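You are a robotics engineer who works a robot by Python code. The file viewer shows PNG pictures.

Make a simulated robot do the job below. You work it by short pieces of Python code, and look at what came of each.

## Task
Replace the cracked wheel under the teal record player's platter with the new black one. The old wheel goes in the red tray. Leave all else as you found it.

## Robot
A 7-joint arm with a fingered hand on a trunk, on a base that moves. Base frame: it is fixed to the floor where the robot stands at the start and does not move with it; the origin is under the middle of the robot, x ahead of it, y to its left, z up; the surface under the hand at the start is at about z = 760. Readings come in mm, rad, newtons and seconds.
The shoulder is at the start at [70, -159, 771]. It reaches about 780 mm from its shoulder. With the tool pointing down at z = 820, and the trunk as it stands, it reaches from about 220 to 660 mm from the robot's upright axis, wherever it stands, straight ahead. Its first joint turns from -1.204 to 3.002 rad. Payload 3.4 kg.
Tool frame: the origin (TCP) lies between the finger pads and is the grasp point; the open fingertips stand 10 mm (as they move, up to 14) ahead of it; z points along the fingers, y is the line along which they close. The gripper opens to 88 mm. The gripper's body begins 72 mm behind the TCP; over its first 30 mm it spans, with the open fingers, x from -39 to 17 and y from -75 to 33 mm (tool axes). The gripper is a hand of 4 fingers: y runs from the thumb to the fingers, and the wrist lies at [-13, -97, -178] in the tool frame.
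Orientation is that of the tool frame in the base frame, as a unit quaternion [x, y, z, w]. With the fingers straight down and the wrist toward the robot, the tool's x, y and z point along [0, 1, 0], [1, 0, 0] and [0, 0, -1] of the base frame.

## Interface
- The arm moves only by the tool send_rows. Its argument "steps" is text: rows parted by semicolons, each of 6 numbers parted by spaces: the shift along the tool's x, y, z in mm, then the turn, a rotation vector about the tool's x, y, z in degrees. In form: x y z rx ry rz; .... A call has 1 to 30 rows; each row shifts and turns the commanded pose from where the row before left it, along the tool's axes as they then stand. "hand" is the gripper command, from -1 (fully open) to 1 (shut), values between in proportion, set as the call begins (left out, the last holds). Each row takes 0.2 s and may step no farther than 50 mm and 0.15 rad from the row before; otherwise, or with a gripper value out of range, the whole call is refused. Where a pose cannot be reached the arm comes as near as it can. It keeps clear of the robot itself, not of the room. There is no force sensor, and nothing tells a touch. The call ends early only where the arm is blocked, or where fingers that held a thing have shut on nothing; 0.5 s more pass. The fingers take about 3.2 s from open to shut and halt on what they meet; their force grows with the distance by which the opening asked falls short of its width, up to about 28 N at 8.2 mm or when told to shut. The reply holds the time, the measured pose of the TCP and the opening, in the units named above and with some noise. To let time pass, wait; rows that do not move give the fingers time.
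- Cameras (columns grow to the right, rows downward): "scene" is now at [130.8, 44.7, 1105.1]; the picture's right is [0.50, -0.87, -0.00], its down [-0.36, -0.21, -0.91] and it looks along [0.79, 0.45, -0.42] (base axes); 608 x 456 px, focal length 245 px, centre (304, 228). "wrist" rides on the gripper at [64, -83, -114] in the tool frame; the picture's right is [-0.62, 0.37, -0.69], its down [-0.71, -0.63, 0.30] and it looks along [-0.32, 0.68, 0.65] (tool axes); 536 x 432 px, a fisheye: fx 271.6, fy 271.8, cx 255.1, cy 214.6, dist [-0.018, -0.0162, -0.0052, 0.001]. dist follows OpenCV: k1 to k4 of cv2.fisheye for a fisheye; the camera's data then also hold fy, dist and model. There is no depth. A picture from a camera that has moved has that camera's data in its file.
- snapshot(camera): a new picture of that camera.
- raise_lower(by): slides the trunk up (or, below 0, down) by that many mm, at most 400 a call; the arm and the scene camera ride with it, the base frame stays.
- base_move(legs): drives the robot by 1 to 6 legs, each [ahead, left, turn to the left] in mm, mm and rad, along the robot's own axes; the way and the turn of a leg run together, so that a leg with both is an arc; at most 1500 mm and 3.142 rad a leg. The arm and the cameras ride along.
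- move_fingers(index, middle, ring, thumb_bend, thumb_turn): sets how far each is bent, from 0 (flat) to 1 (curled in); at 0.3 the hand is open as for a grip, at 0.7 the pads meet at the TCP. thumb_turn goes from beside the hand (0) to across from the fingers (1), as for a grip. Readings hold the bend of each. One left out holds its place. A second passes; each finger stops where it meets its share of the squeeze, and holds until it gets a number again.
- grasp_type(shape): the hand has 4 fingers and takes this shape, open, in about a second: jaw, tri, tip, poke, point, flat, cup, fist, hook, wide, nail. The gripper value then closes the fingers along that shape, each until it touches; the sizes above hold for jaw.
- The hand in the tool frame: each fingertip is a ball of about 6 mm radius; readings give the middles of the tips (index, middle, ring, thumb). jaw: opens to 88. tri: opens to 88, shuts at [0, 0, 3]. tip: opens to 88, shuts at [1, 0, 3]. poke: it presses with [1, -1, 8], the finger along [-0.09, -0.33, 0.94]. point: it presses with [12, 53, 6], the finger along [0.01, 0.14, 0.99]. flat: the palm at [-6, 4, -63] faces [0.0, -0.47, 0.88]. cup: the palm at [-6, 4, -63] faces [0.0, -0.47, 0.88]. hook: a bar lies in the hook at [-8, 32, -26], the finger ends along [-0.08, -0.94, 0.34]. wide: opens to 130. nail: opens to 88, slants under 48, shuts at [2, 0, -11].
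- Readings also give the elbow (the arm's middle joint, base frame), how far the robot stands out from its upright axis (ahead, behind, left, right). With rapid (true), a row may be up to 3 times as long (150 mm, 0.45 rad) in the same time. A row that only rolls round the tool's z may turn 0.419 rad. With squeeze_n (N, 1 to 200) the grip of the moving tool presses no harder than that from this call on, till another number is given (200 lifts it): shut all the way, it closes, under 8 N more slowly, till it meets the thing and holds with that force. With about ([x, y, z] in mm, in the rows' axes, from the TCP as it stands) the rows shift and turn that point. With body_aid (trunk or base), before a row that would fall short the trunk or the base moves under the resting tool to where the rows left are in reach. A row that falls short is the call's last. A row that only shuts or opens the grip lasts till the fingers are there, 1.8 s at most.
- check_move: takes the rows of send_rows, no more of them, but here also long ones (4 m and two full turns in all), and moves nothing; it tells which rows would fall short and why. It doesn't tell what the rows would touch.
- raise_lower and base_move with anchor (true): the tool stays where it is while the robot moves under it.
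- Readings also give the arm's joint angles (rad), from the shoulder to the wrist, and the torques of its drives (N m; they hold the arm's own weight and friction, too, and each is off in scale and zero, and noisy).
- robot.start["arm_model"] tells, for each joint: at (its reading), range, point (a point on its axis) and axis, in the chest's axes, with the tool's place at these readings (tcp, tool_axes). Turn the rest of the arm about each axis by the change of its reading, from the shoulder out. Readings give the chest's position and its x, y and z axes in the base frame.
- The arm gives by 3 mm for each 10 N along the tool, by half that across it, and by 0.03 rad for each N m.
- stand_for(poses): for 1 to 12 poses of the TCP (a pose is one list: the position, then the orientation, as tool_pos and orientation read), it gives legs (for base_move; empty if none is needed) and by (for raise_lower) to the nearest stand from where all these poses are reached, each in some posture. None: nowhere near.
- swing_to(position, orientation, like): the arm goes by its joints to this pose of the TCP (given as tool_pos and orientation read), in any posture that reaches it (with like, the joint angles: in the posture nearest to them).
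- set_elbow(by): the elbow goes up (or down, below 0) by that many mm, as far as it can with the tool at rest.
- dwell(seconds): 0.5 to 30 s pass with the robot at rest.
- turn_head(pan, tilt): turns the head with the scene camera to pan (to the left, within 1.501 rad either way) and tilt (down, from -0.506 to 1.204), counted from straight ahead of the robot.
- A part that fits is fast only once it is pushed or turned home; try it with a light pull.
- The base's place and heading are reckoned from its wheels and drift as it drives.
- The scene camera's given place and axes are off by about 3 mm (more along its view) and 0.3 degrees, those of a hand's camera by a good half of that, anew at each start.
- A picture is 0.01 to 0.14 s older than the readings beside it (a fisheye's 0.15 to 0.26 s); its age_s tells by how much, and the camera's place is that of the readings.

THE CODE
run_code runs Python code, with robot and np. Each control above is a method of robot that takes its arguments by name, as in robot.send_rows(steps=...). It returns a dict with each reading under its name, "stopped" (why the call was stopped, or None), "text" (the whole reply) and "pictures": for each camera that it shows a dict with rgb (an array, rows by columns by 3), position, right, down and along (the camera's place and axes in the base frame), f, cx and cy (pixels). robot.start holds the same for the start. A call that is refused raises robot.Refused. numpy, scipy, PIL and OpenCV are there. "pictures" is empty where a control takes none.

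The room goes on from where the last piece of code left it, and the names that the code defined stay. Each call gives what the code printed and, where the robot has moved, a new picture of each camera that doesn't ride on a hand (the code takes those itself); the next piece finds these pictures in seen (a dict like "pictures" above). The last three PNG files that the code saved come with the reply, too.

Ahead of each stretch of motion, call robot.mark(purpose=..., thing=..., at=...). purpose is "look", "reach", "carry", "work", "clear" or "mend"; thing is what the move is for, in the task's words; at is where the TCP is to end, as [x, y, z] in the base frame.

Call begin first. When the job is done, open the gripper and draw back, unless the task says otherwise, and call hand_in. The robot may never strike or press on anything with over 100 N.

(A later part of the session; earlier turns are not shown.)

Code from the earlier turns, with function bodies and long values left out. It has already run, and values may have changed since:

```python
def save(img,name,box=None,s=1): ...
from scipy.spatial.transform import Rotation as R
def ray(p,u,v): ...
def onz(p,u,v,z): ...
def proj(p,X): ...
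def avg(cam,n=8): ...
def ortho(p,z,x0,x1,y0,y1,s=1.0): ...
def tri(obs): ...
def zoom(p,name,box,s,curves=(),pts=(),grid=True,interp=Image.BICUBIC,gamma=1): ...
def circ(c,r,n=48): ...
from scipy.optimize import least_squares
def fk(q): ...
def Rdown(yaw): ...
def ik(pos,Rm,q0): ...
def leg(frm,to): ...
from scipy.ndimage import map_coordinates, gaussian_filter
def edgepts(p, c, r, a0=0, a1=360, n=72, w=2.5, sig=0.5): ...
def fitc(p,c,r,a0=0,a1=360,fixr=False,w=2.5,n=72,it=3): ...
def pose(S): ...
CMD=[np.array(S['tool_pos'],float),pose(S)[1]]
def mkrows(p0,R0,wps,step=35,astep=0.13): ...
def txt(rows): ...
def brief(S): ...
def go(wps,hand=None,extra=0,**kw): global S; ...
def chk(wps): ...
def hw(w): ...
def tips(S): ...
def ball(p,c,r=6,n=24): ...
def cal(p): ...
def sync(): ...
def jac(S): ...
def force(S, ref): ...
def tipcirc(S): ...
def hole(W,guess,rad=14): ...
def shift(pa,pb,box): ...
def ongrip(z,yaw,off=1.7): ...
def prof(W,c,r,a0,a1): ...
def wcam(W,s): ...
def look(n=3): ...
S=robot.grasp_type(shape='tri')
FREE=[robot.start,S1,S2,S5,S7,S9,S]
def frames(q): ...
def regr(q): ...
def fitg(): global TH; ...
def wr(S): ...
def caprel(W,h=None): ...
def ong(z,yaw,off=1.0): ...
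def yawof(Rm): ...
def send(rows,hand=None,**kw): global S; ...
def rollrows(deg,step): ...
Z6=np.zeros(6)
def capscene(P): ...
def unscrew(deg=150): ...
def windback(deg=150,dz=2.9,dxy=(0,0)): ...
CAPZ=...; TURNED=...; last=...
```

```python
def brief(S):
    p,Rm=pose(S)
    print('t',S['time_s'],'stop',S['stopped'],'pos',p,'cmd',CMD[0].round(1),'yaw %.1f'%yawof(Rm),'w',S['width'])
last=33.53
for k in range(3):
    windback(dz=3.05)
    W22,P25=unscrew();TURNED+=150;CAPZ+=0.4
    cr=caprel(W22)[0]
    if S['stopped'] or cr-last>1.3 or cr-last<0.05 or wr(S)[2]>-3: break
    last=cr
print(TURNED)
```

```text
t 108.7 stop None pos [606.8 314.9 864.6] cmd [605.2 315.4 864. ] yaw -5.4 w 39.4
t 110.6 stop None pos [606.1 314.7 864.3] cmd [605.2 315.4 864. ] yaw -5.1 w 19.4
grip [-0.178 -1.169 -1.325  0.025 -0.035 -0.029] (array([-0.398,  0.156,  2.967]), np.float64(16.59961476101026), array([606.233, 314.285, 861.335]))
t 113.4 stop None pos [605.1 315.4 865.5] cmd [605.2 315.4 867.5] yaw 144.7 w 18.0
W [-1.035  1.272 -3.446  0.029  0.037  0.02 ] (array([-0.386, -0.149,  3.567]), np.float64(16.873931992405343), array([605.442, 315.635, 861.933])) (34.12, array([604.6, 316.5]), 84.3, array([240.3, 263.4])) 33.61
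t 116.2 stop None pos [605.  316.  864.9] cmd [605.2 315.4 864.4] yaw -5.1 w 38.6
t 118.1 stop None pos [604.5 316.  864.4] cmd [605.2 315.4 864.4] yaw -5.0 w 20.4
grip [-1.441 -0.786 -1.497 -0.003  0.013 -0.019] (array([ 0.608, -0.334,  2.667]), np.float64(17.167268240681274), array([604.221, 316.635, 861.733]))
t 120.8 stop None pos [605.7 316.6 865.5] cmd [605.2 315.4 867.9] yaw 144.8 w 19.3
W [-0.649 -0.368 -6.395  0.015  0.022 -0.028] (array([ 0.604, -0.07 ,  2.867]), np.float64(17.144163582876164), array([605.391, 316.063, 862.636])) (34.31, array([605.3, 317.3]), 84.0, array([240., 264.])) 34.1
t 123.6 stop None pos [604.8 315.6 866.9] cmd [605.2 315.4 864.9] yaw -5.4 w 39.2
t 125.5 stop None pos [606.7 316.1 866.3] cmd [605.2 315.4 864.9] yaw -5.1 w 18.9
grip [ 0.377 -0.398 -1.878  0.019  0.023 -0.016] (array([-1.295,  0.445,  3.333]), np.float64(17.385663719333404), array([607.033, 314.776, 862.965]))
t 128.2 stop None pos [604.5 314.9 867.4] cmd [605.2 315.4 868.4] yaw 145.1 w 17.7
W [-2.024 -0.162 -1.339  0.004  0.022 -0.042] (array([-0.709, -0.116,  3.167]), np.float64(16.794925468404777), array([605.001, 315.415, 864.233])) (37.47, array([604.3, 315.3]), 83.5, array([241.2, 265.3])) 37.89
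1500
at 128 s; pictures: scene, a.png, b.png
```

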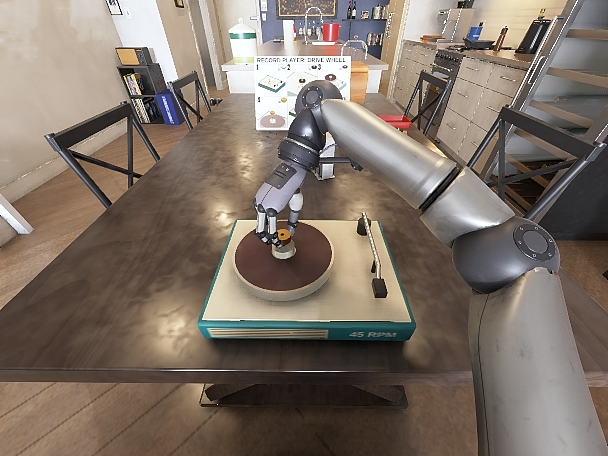

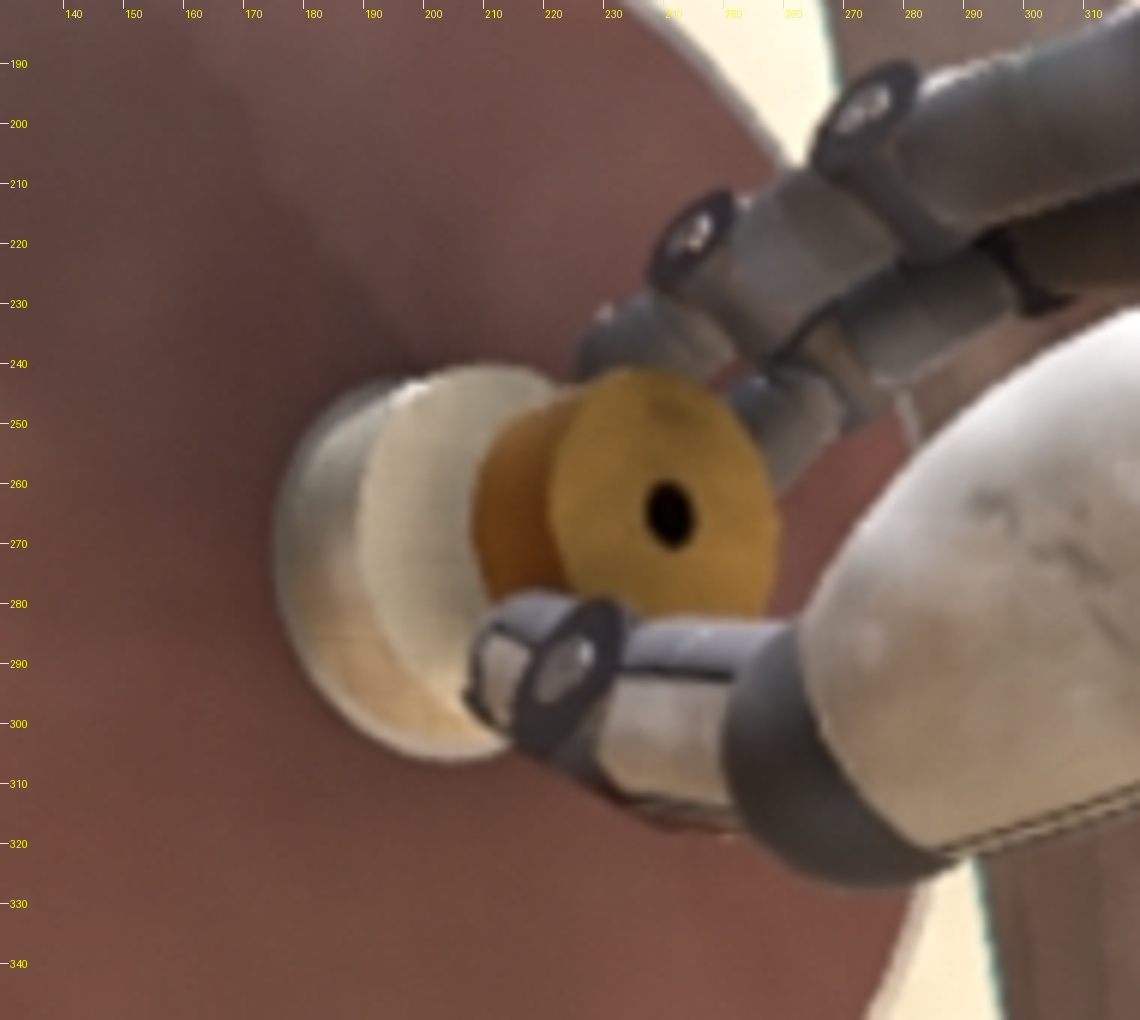

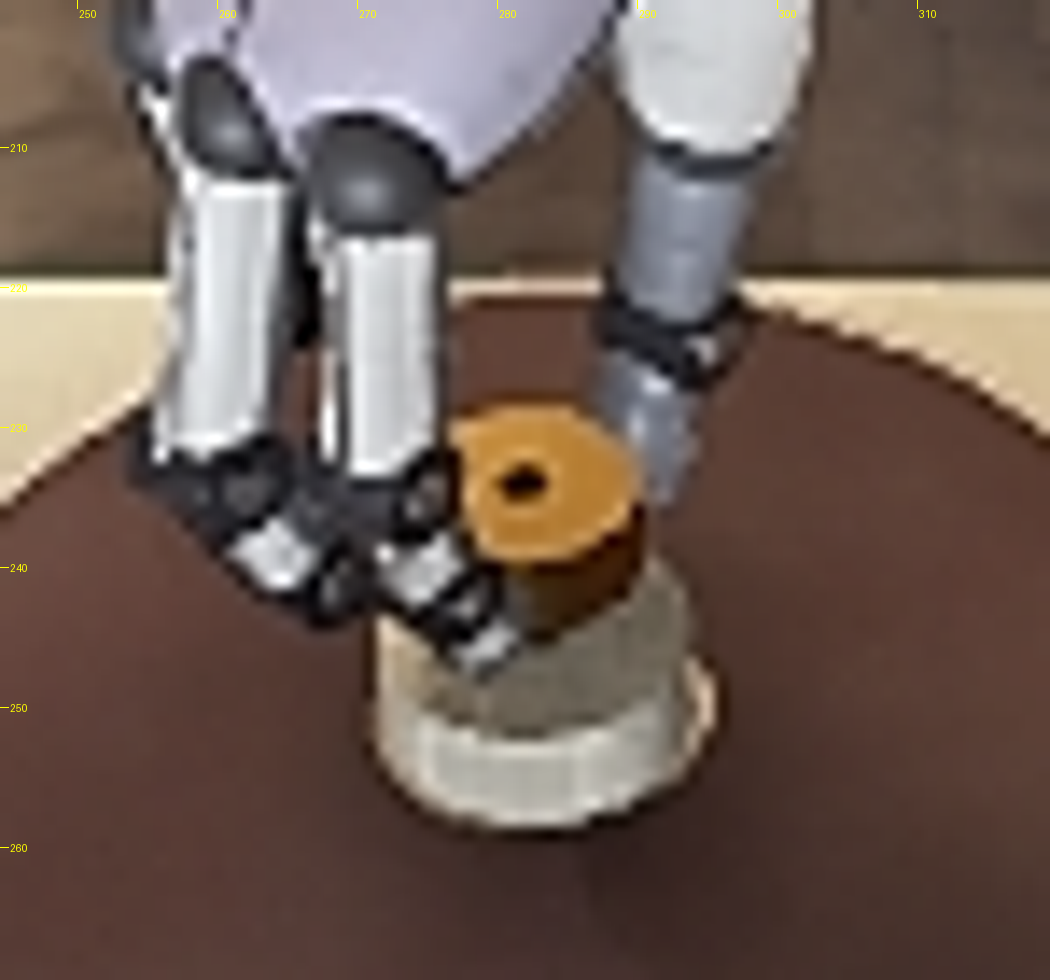

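```python
robot.mark(purpose='carry',thing='brass cap, to the table beside the player',at=[548,520,771])
S_capfree=S;W_capfree=W22
c0=CMD[0].copy()
path=[(c0+[0,0,8],None,4),(c0+[0,0,24],None,16),((592,370,900),Rdown(132)),((562,480,880),Rdown(102)),((550,515,830),Rdown(90)),((548,520,781),Rdown(85),25)]
chk(path);go(path)
print(wr(S));S12=S
W23,P26=look()
zoom(W23,'a.png',(130,180,320,350),6)
zoom(P26,'b.png',(245,205,320,275),14)
print(hole(W23,(241,264),6))
```

```text
14 every row is in reach
fingertips at the last pose, as now bent (base frame): [[543.0, 536.0, 777.0], [558.0, 535.0, 778.0], [570.0, 514.0, 836.0], [547.0, 504.0, 778.0]]
t 131.6 stop None pos [547.9 522.7 780.8] cmd [548. 520. 781.] yaw 85.0 w 17.6
[-0.307 -0.366 -0.242 -0.004  0.02   0.037]
[241.724 265.996]
at 132 s; pictures: scene, a.png, b.png
```

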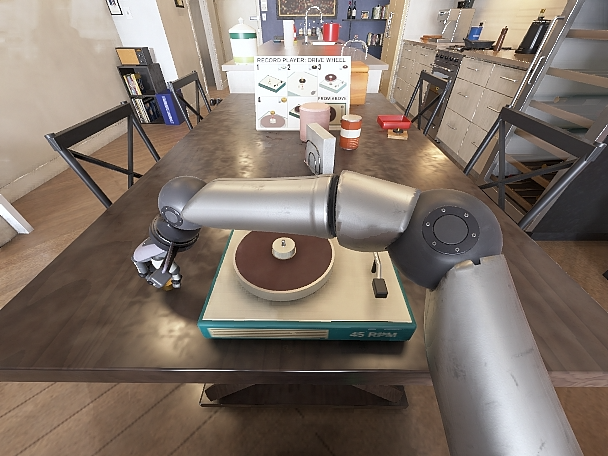

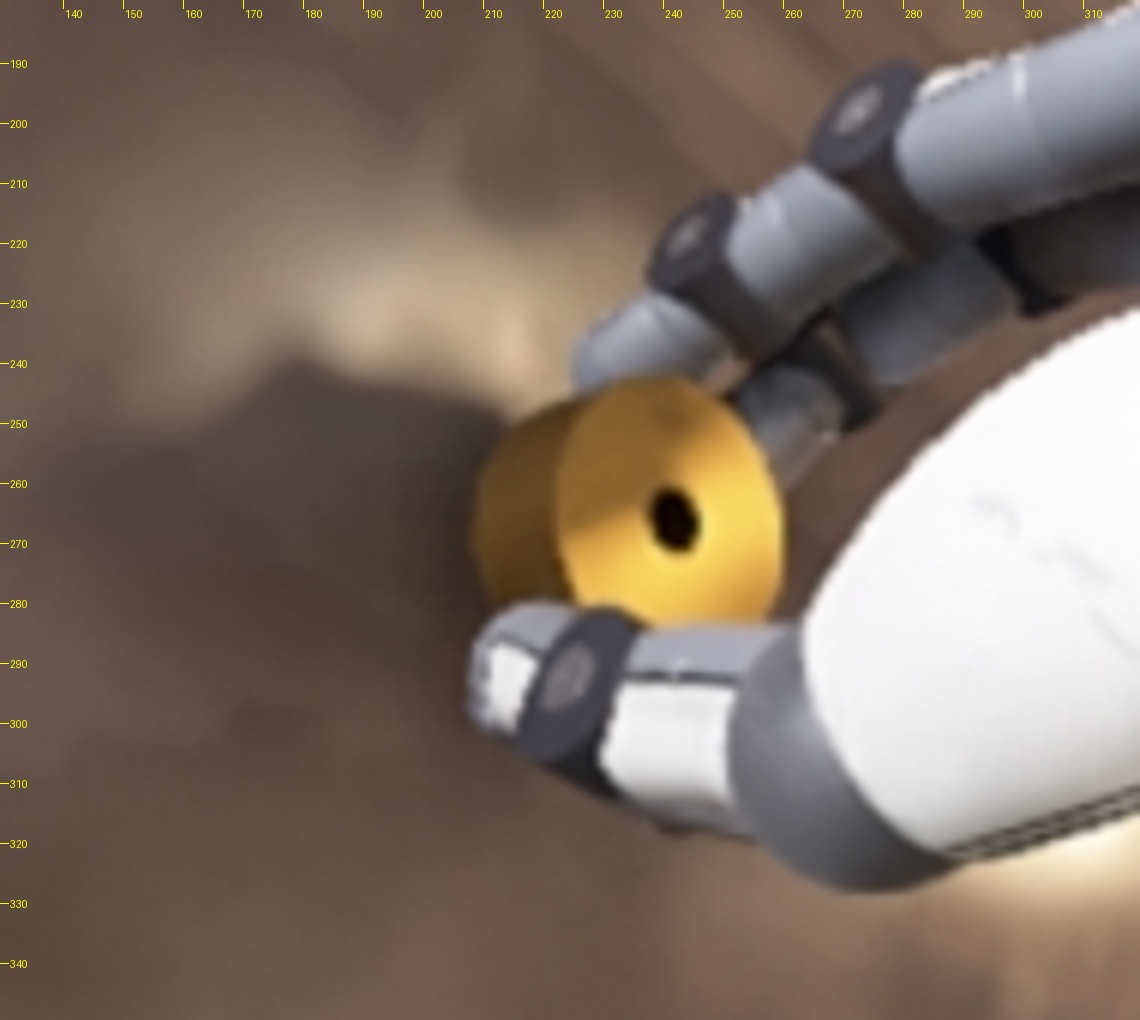

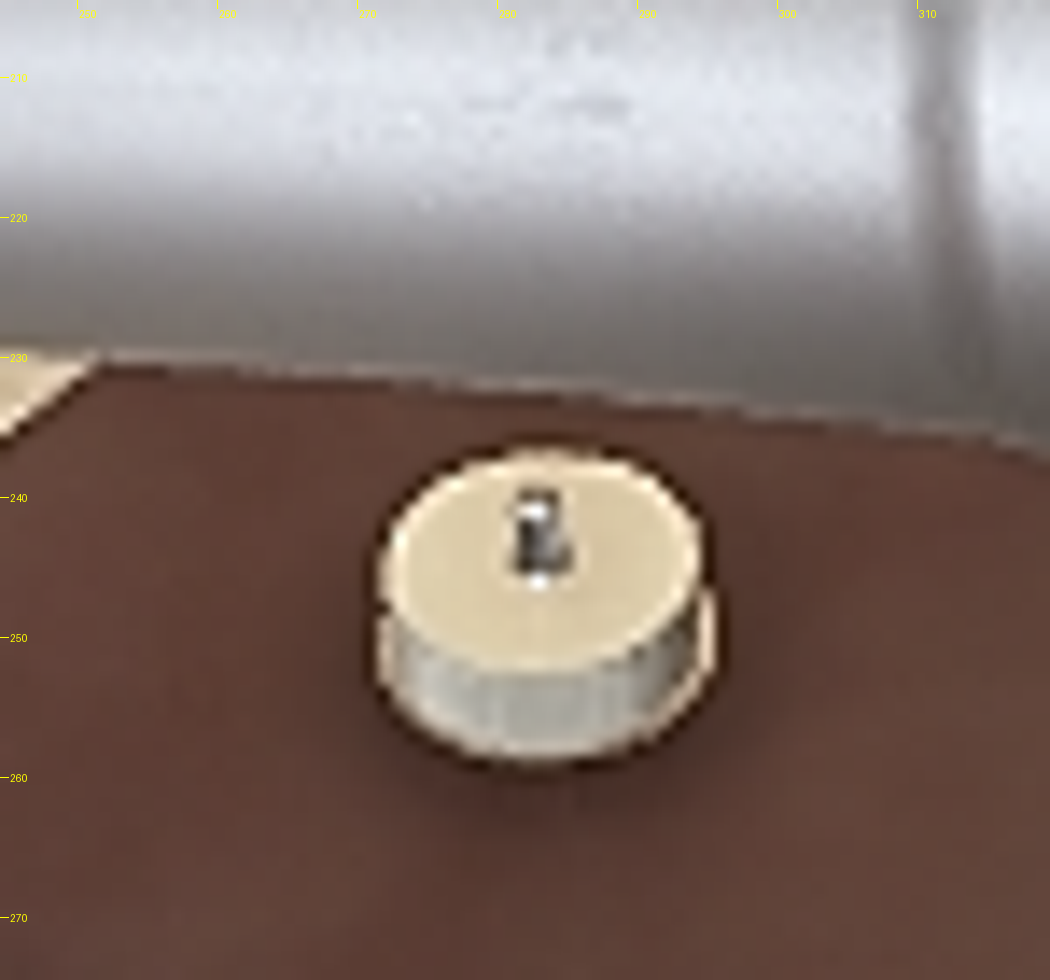

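```python
go([(CMD[0]+[0,0,-10],None,4)])
F=force(S,S12);print(F)
n=0
while F[2]<1.8 and n<4:
    go([(CMD[0]+[0,0,-1.5],None,4)]);F=force(S,S12);print(F);n+=1
W24,P27=look()
zoom(W24,'a.png',(130,180,320,350),6)
print(hole(W24,(241,264),6))
```

```text
t 132.6 stop None pos [548.8 521.2 772.6] cmd [548. 520. 771.] yaw 85.0 w 17.6
[ 0.553  0.982  1.259  0.014 -0.034 -0.084]
t 133.1 stop None pos [548.8 521.2 772.3] cmd [548.  520.  769.5] yaw 85.0 w 17.6
[ 1.187  0.653  4.778 -0.011 -0.002  0.008]
[241.015 265.377]
at 133 s; pictures: scene, a.png
```

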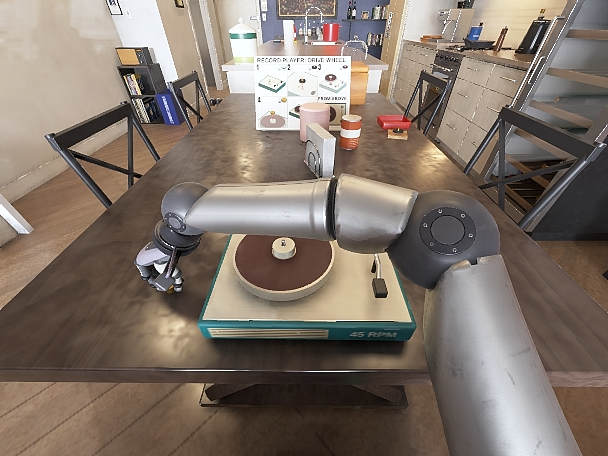

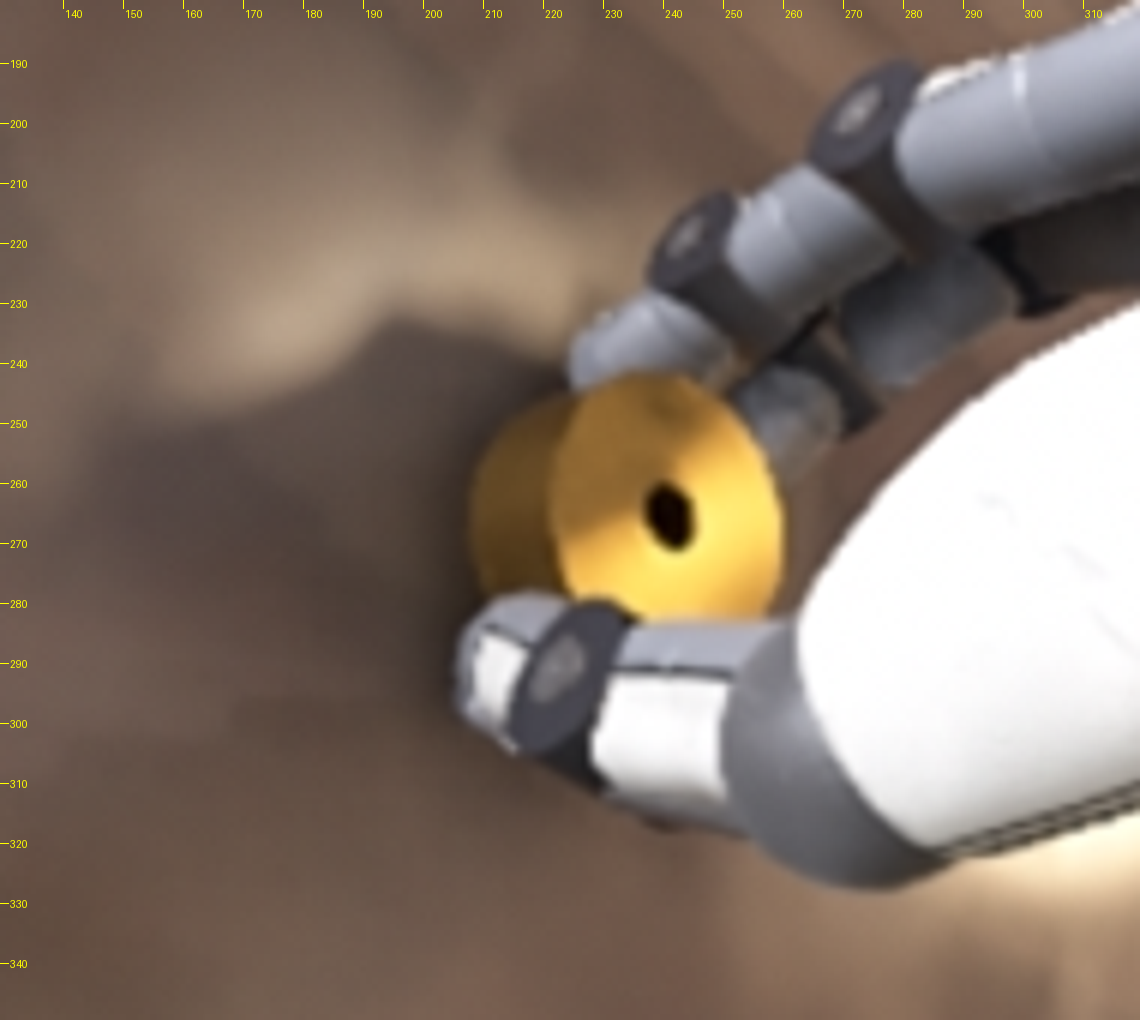

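```python
S_capdown=S;W_capdown=W24
robot.mark(purpose='clear',thing='brass cap',at=[548,520,800])
go([(CMD[0]+[0,0,1.5],None)],hand=hw(54),extra=3)
robot.mark(purpose='reach',thing='platter, by its hub',at=[605,315,846])
AX=np.array([605.3,315.7])
RP=Rdown(70)
path=[((548,520,800),None,15),((554,500,865),Rdown(84)),((575,430,890),Rdown(79)),((600,330,885),Rdown(72)),((605.2,315.0,868),RP,14)]
go(path)
FREE.append(S);fitg()
W25,P28=look()
c=fitc(W25,(*AX,834.6),84,a0=60,a1=270,w=5,n=120);print(c,pose(S)[1].T@(c[0]-pose(S)[0]))
print(fitc(W25,(*c[0][:2],850),19,a0=20,a1=220,w=2.5))
zoom(W25,'a.png',(150,210,270,320),9)
u=proj(P28,(548,521,770));zoom(P28,'b.png',(u[0]-30,u[1]-30,u[0]+30,u[1]+30),12)
```

```text
t 134.3 stop None pos [548.9 521.2 770.2] cmd [548. 520. 771.] yaw 85.0 w 53.0
t 137.2 stop None pos [605.2 315.1 869. ] cmd [605.2 315.  868. ] yaw 70.0 w 53.7
(array([605.243, 314.132, 834.6  ]), np.float64(82.53914893937379), np.float64(0.015622990443844742), 119) [-0.249 -0.986 34.399]
(array([604.374, 313.747, 850.   ]), np.float64(18.469168108084975), np.float64(0.08907600547016337), 68)
at 137 s; pictures: scene, a.png, b.png
```

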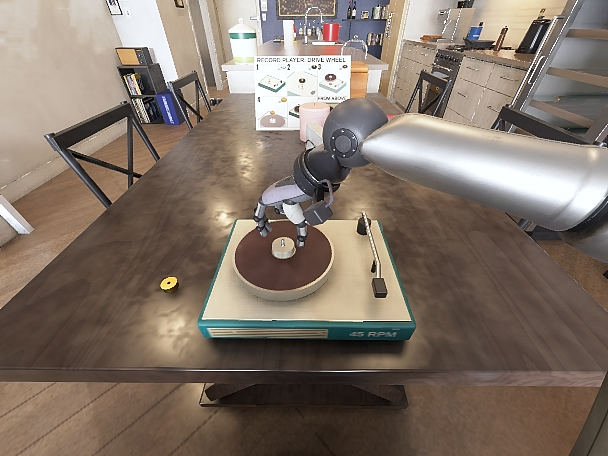

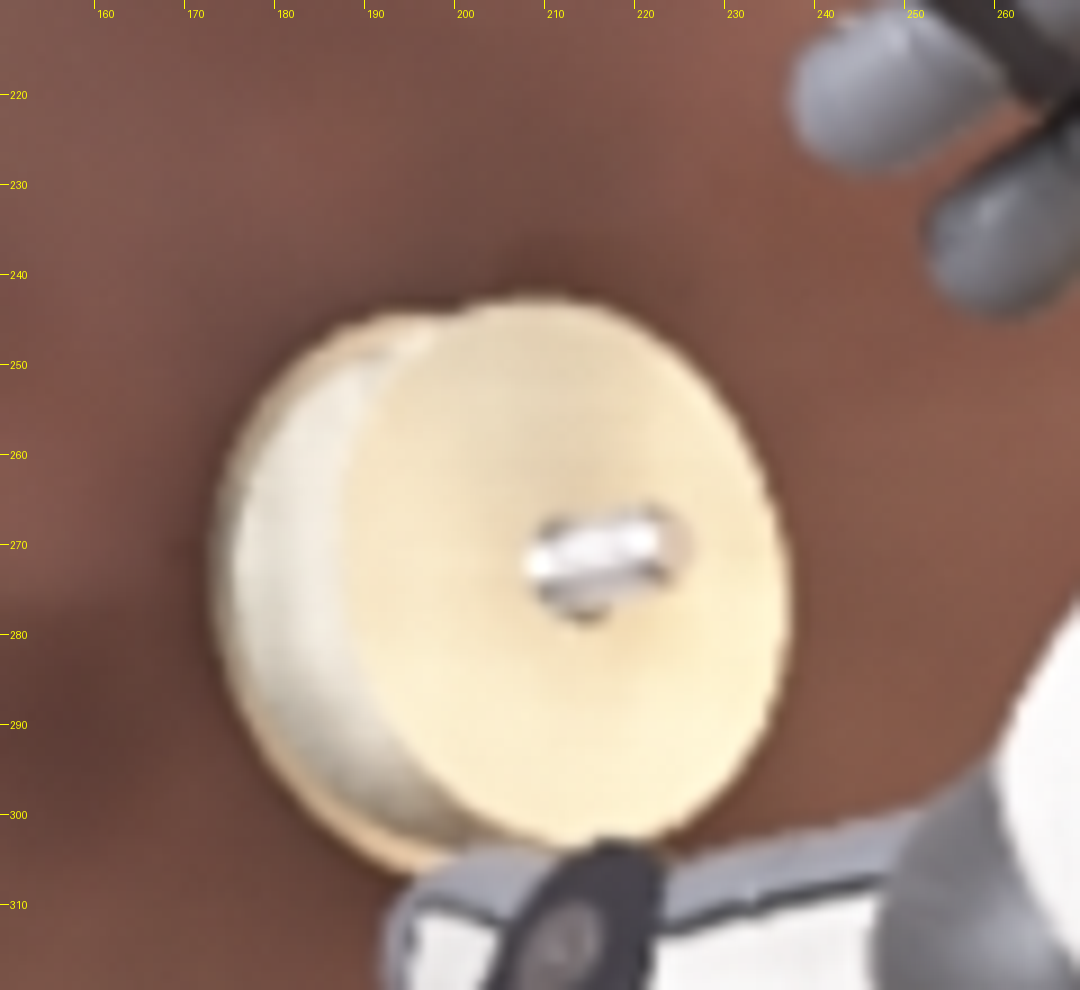

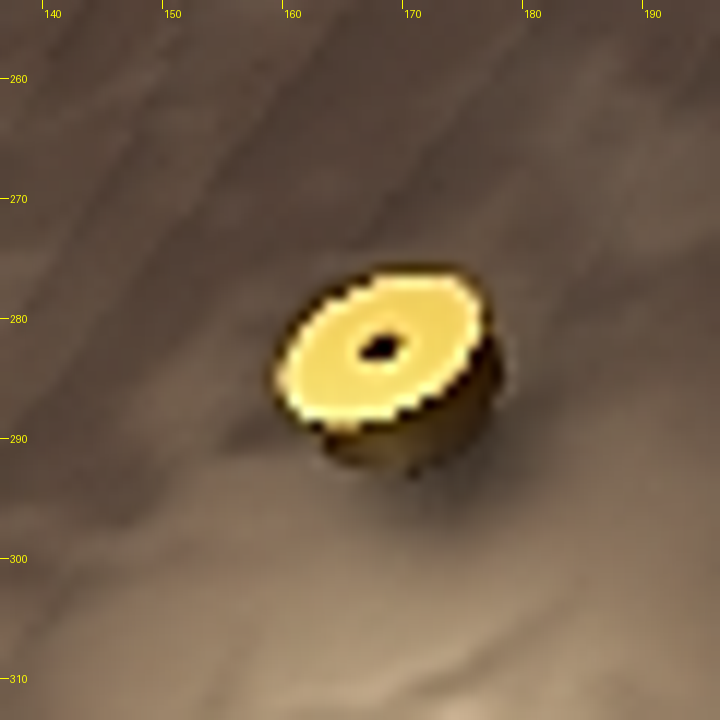

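```python
go([((605.1,315.2,845.8),RP,8)])
S13=S;print(wr(S))
send([Z6],hand=1,squeeze_n=20)
print(wr(S),force(S,S13),tipcirc(S),S['fingertips'])
W26,P29=look();S14=S
c=fitc(W26,(*AX,834.6),84,a0=60,a1=270,w=5,n=120);print(c,pose(S)[1].T@(c[0]-pose(S)[0]))
zoom(W26,'a.png',(170,200,300,320),9)
zoom(P29,'b.png',(245,205,320,275),14)
```

```text
t 138.3 stop None pos [606.3 314.6 846.3] cmd [605.1 315.2 845.8] yaw 70.1 w 53.7
[-0.624 -0.954  1.227 -0.007  0.016  0.032]
t 140.4 stop None pos [606.7 314.6 846. ] cmd [605.1 315.2 845.8] yaw 70.0 w 28.2
[ 1.125  0.544 -0.42   0.014  0.028 -0.023] [ 1.739  1.491 -1.647  0.022  0.013 -0.055] (array([ 2.543, -0.236,  2.567]), np.float64(21.527068241914918), array([604.241, 315.248, 843.423])) [[9.0, 20.3, 3.0], [-6.5, 19.3, 2.7], [-20.9, -5.7, -52.8], [-0.1, -21.6, 2.0]]
(array([606.161, 314.54 , 834.6  ]), np.float64(83.9699584136162), np.float64(0.024638354401389506), 119) [ 0.531 -0.249 11.398]
at 140 s; pictures: scene, a.png, b.png
```

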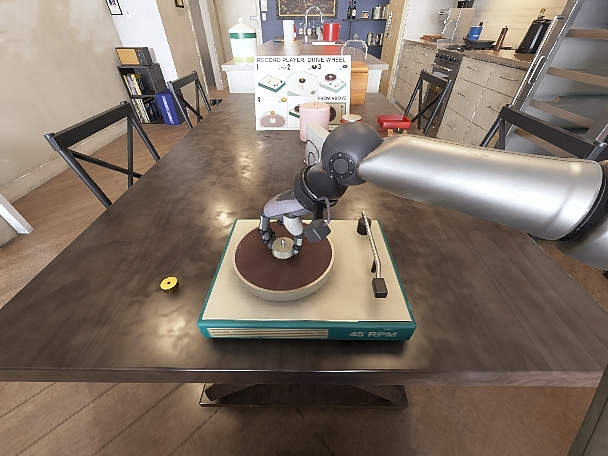

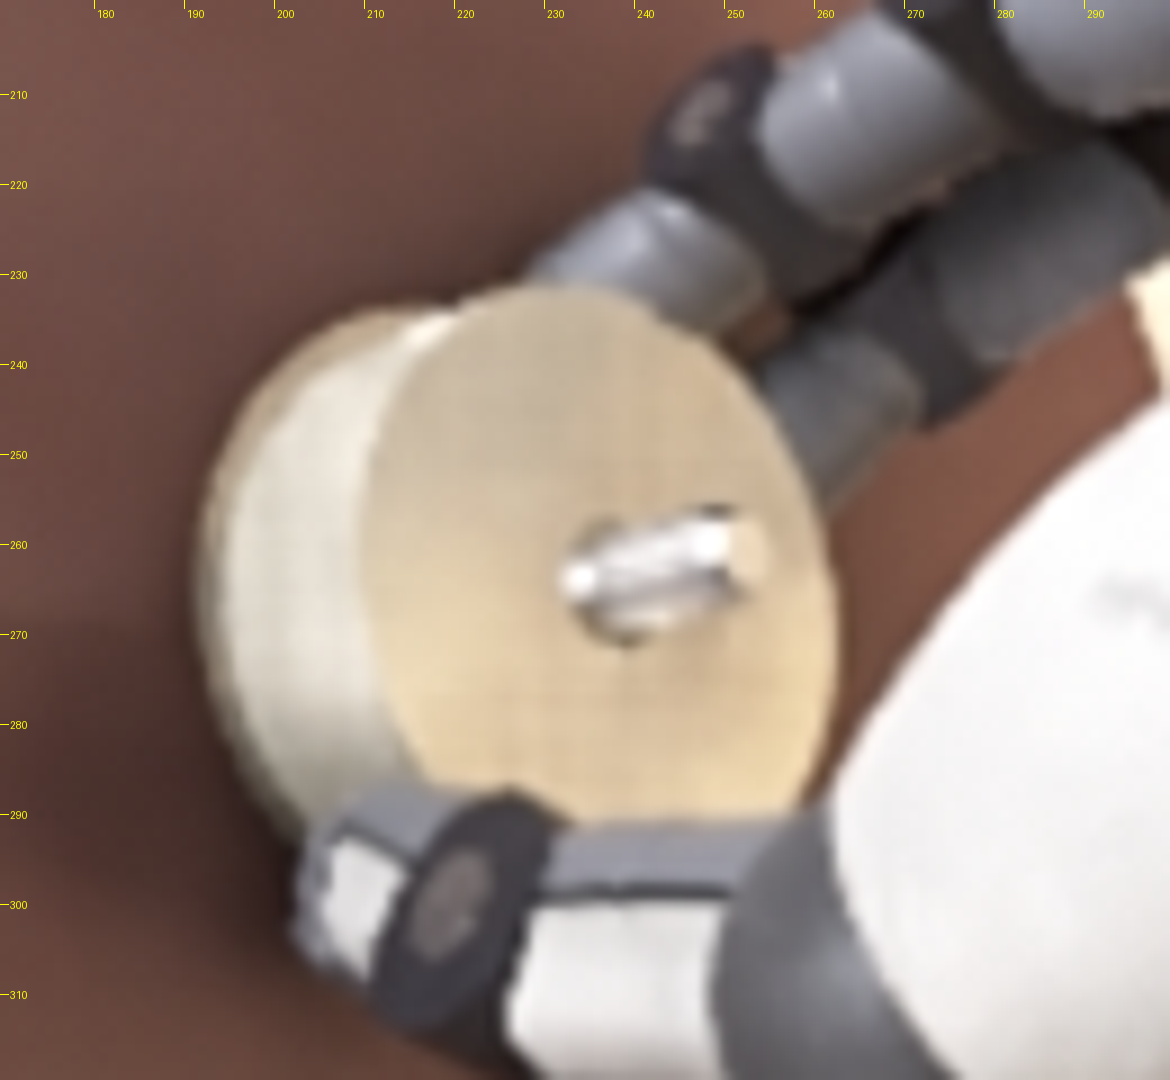

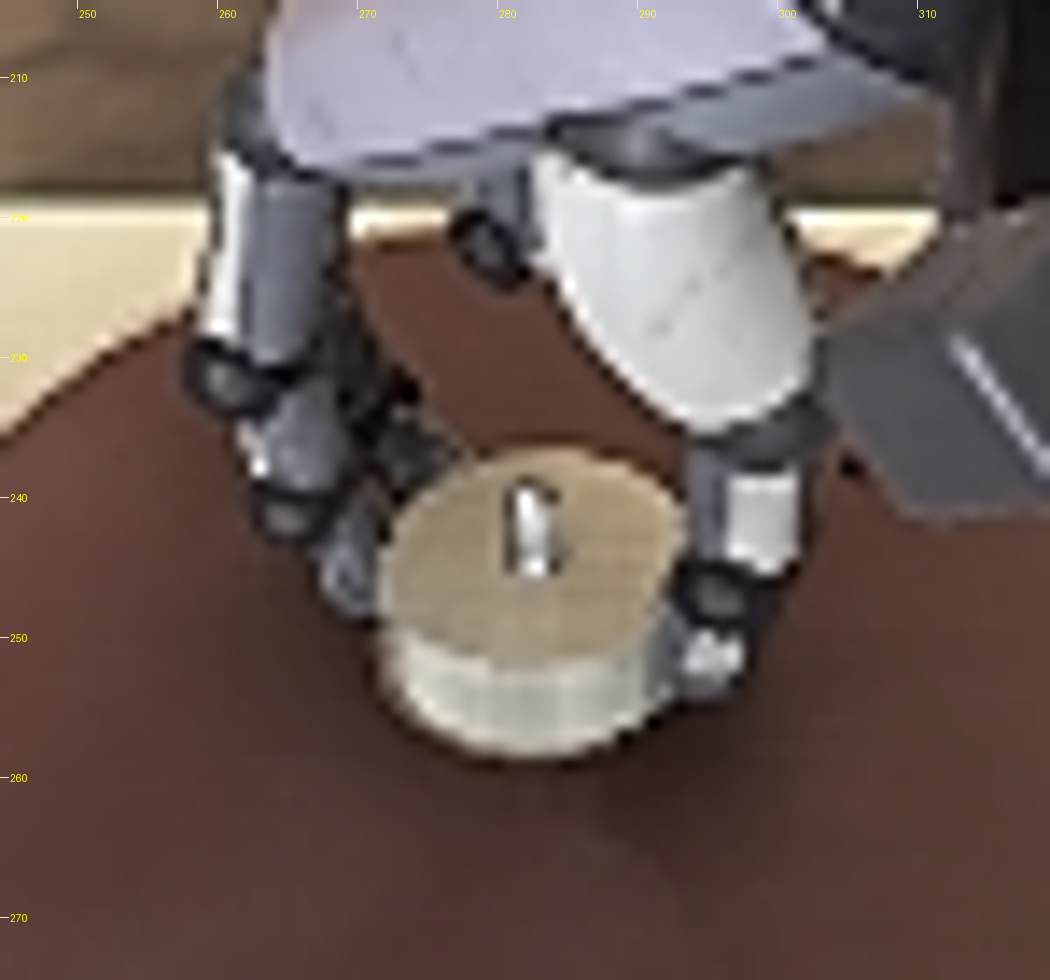

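```python
robot.mark(purpose='carry',thing='platter, off the spindle to the table',at=[635,-25,800])
def fit3(W,c,r,n0=(0,0),a0=0,a1=360,w=4,n=120):
    # circle of known radius with tilt
    x=np.r_[c,n0].astype(float)
    img=gaussian_filter(W['rgb'].astype(float),(.5,.5,0))
    for it in range(4):
        Rm=R.from_rotvec([x[3],x[4],0]).as_matrix();E=[]
        for a in np.radians(np.linspace(a0,a1,n)):
            X=lambda a:x[:3]+Rm@np.array([r*np.cos(a),r*np.sin(a),0])
            u=proj(W,X(a));t=proj(W,X(a+.01))-proj(W,X(a-.01));t/=np.linalg.norm(t);nn=np.array([t[1],-t[0]])
            s=np.linspace(-w,w,81);pp=u+s[:,None]*nn
            v=np.stack([map_coordinates(img[...,k],[pp[:,1],pp[:,0]],order=3,prefilter=False) for k in range(3)],-1)
            g=np.linalg.norm(np.gradient(v,axis=0),axis=1);i=g.argmax()
            if 1<i<79: E.append(ray(W,*pp[i]))
        E=np.array(E)
        def f(x):
            nn=R.from_rotvec([x[3],x[4],0]).as_matrix()[:,2];t=((x[:3]-W['position'])@nn)/(E@nn)
            return np.linalg.norm(W['position']+t[:,None]*E-x[:3],axis=1)-r
        s=least_squares(f,x,loss='cauchy',f_scale=0.3,x_scale=[1,1,1,.01,.01]);x=s.x
    return x[:3].round(2),np.degrees(x[3:]).round(2),round(float(np.median(abs(s.fun))),2)
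print(fit3(W26,(*AX,834.6),83.8,a0=35,a1=280));print(fit3(W25,(*AX,834.6),83.8,a0=35,a1=280))
go([(CMD[0]+[0.3,0.3,10],None,2.5)])
print(wr(S),force(S,S13),tipcirc(S),S['fingertips'])
W27,P30=look()
print(fit3(W27,(*AX,S['tool_pos'][2]-11.4),83.8,a0=35,a1=280))
zoom(W27,'a.png',(170,200,300,320),9)
zoom(P30,'b.png',(220,195,350,315),8)
```

```text
(array([606.03, 314.35, 835.09]), array([-0.15,  0.28]), 0.06)
(array([606.56, 314.88, 832.61]), array([-0.17,  0.2 ]), 0.06)
t 142.1 stop None pos [606.7 315.  855.5] cmd [605.4 315.5 855.8] yaw 70.0 w 25.5
[ 1.108 -0.003 -4.93   0.021  0.013  0.003] [ 1.682  0.942 -6.121  0.025 -0.009 -0.031] (array([ 2.197, -0.593,  2.967]), np.float64(21.972896491612012), array([604.444, 315.193, 852.524])) [[9.0, 20.3, 3.0], [-8.5, 18.6, 3.1], [-21.8, -4.0, -56.0], [-0.5, -22.4, 2.8]]
(array([606.12, 314.91, 844.  ]), array([-0.42, -0.11]), 0.05)
at 142 s; pictures: scene, a.png, b.png
```

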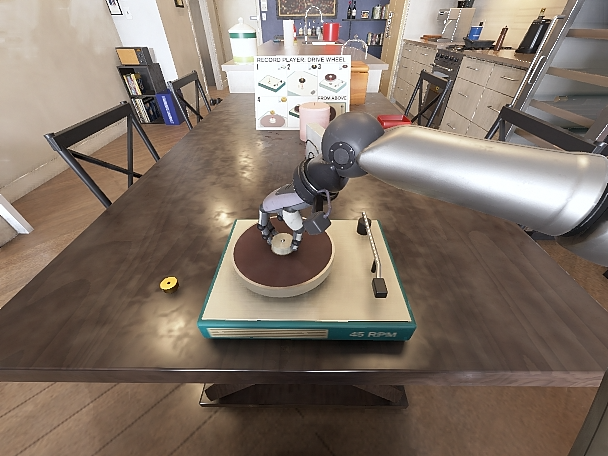

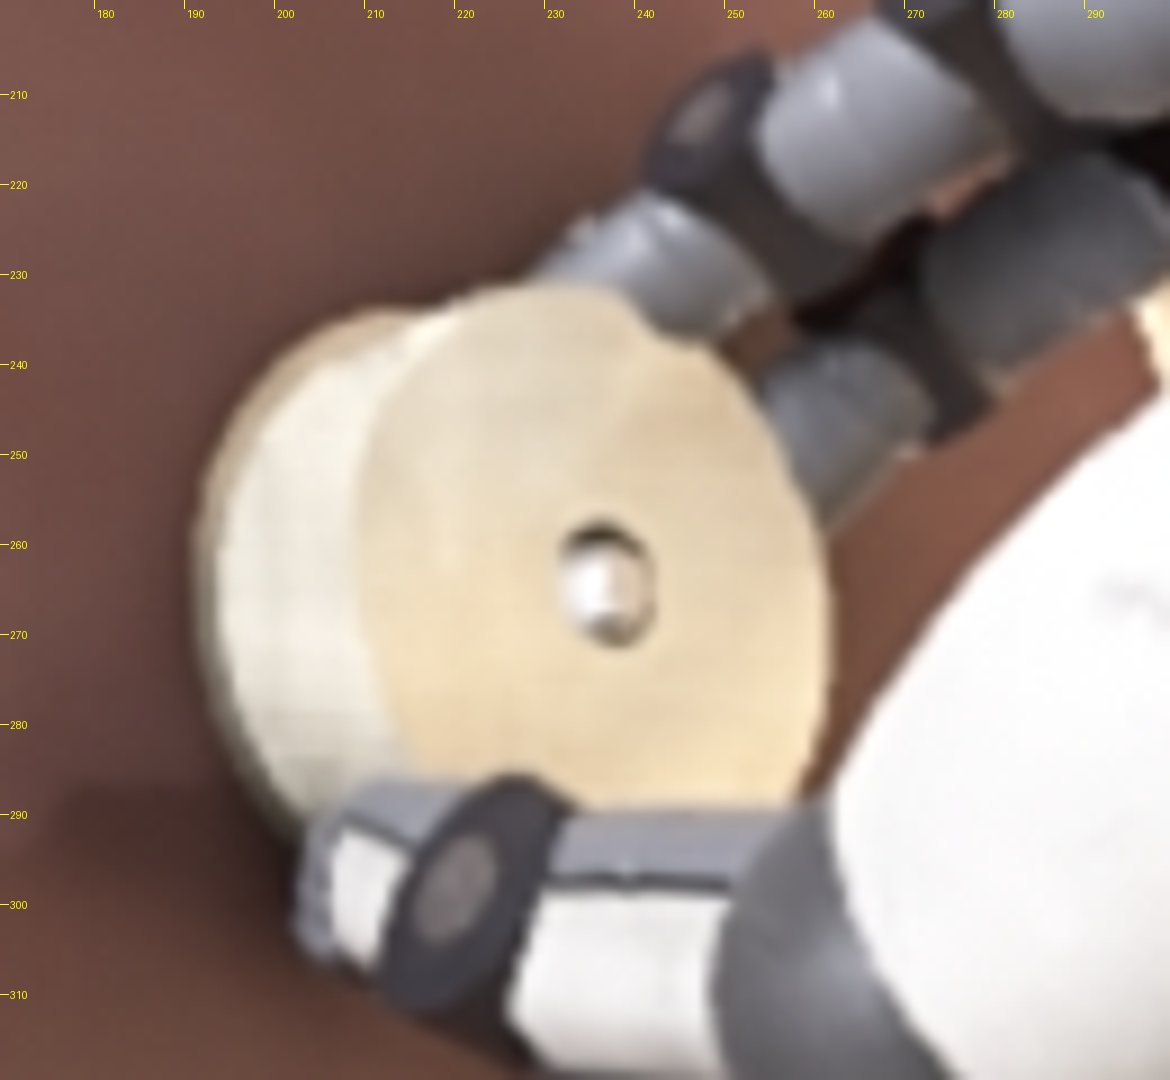

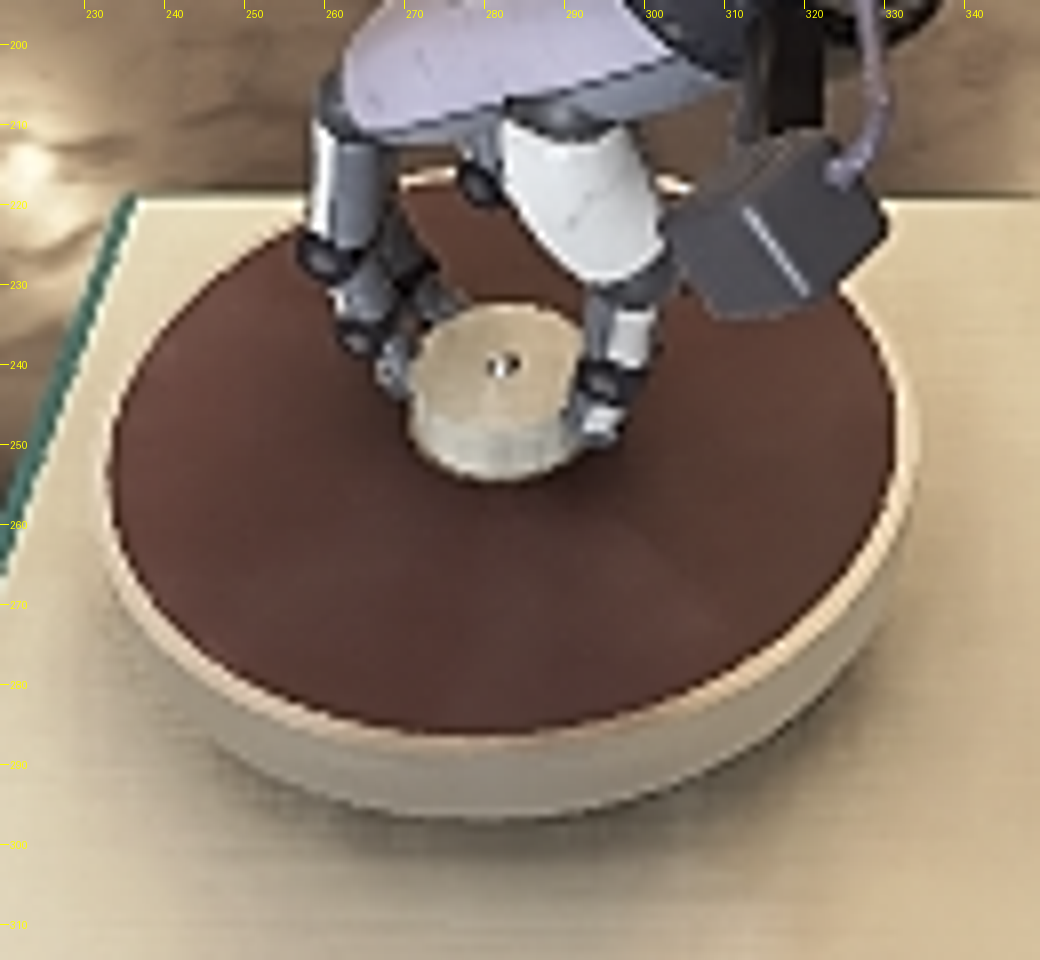

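```python
c0=CMD[0].copy()
go([(c0+[0,0,30],None,6),(c0+[0,0,60],None,10)])
print(wr(S),tipcirc(S),S['fingertips']);S15=S
W28,P31=look()
print(fit3(W28,(*AX,S['tool_pos'][2]-11.4),83.8,a0=35,a1=280,w=8))
zoom(W28,'a.png',(0,100,400,432),3)
zoom(P31,'b.png',(215,165,355,315),7)
path=[((612,250,918),Rdown(62),25),((630,40,915),Rdown(40),30),((635,-20,895),Rdown(32),25),((635,-25,860),Rdown(30),20),((635,-25,806),Rdown(30),18)]
chk(path)
```

```text
t 144.1 stop None pos [605.8 316.3 915.5] cmd [605.4 315.5 915.8] yaw 70.1 w 25.4
[ 0.584  0.43  -4.446  0.02   0.01  -0.003] (array([ 2.197, -0.593,  2.967]), np.float64(21.972896491612012), array([603.544, 316.489, 912.524])) [[9.0, 20.3, 3.0], [-8.5, 18.6, 3.1], [-21.8, -4.0, -56.0], [-0.5, -22.4, 2.8]]
(array([605.04, 316.24, 904.12]), array([-0.2 ,  0.29]), 0.11)
19 every row is in reach
fingertips at the last pose, as now bent (base frame): [[648.0, -7.0, 802.0], [655.0, -22.0, 802.0], [642.0, -45.0, 860.0], [615.0, -35.0, 802.0]]
at 144 s; pictures: scene, a.png, b.png
```

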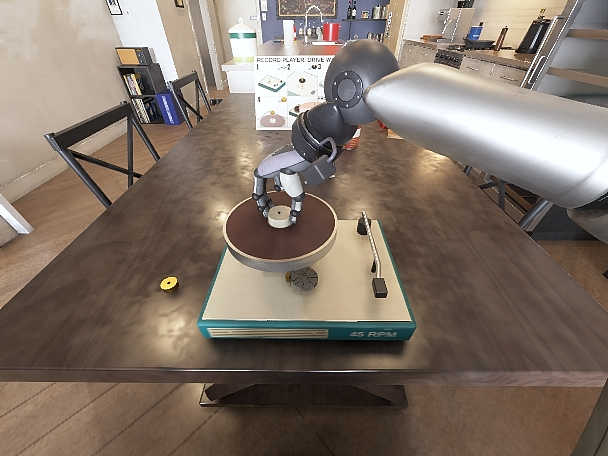

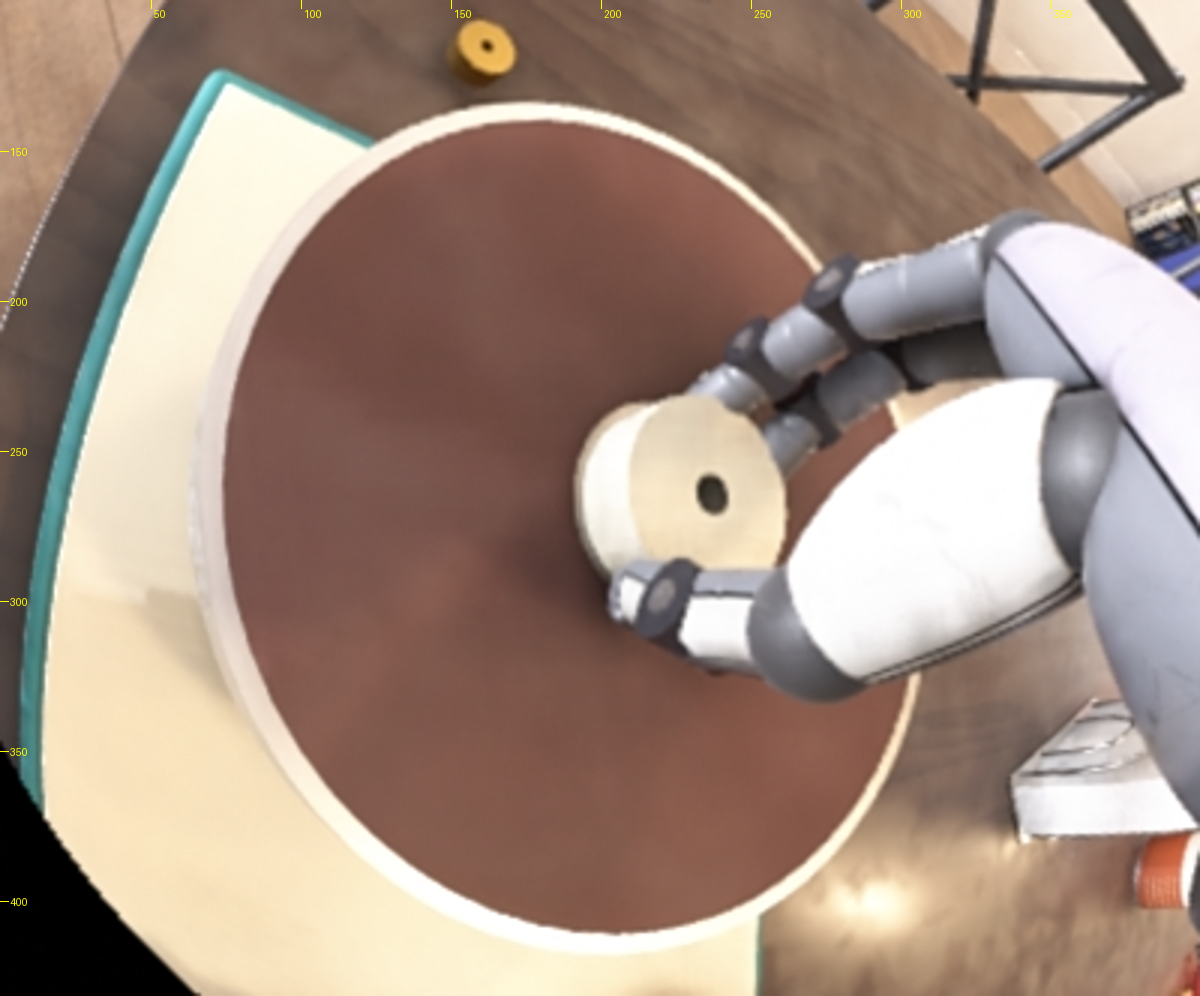

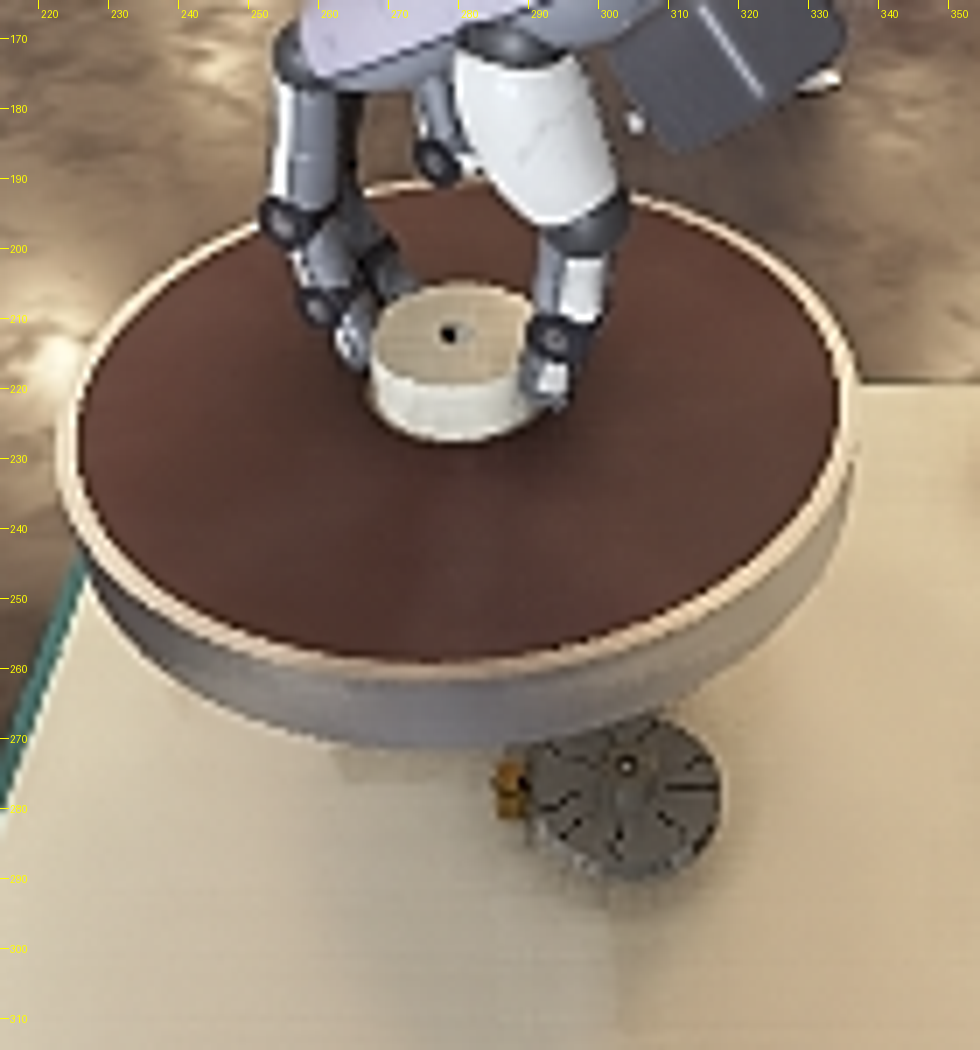

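```python
go(path)
S16=S;print(wr(S),S['fingertips'])
W29,P32=look()
print(fit3(W29,(635,-25,S['tool_pos'][2]-11.4),83.8,a0=-5,a1=240,w=8))
zoom(W29,'a.png',(0,0,536,432),2)
zoom(P32,'b.png',(260,228,340,300),14)
print(fitc(P28,(605,315,814),87.5,a0=130,a1=250,w=2.5,fixr=True),fitc(P28,(605,315,834.6),83.8,w=2.5),fitc(P28,(605,315,833),87.5,a0=130,a1=250,w=1))
```

```text
t 148.4 stop None pos [635.2 -24.  805.8] cmd [635. -25. 806.] yaw 29.9 w 24.8
[-0.831 -0.602 -3.049  0.036  0.029 -0.031] [[7.8, 20.6, 3.1], [-8.5, 18.6, 3.1], [-21.8, -4.0, -56.0], [0.4, -21.4, 2.3]]
(array([631.04, -26.35, 797.05]), array([6.13, 1.45]), 0.58)
(array([605.601, 314.776, 814.   ]), 87.5, np.float64(0.20481286178353741), 64) (array([605.217, 314.017, 834.6  ]), np.float64(83.3737406258967), np.float64(0.23714245320543625), 70) (array([606.881, 314.633, 833.   ]), np.float64(88.1260388662312), np.float64(0.08382745949312209), 71)
at 148 s; pictures: scene, a.png, b.png
```

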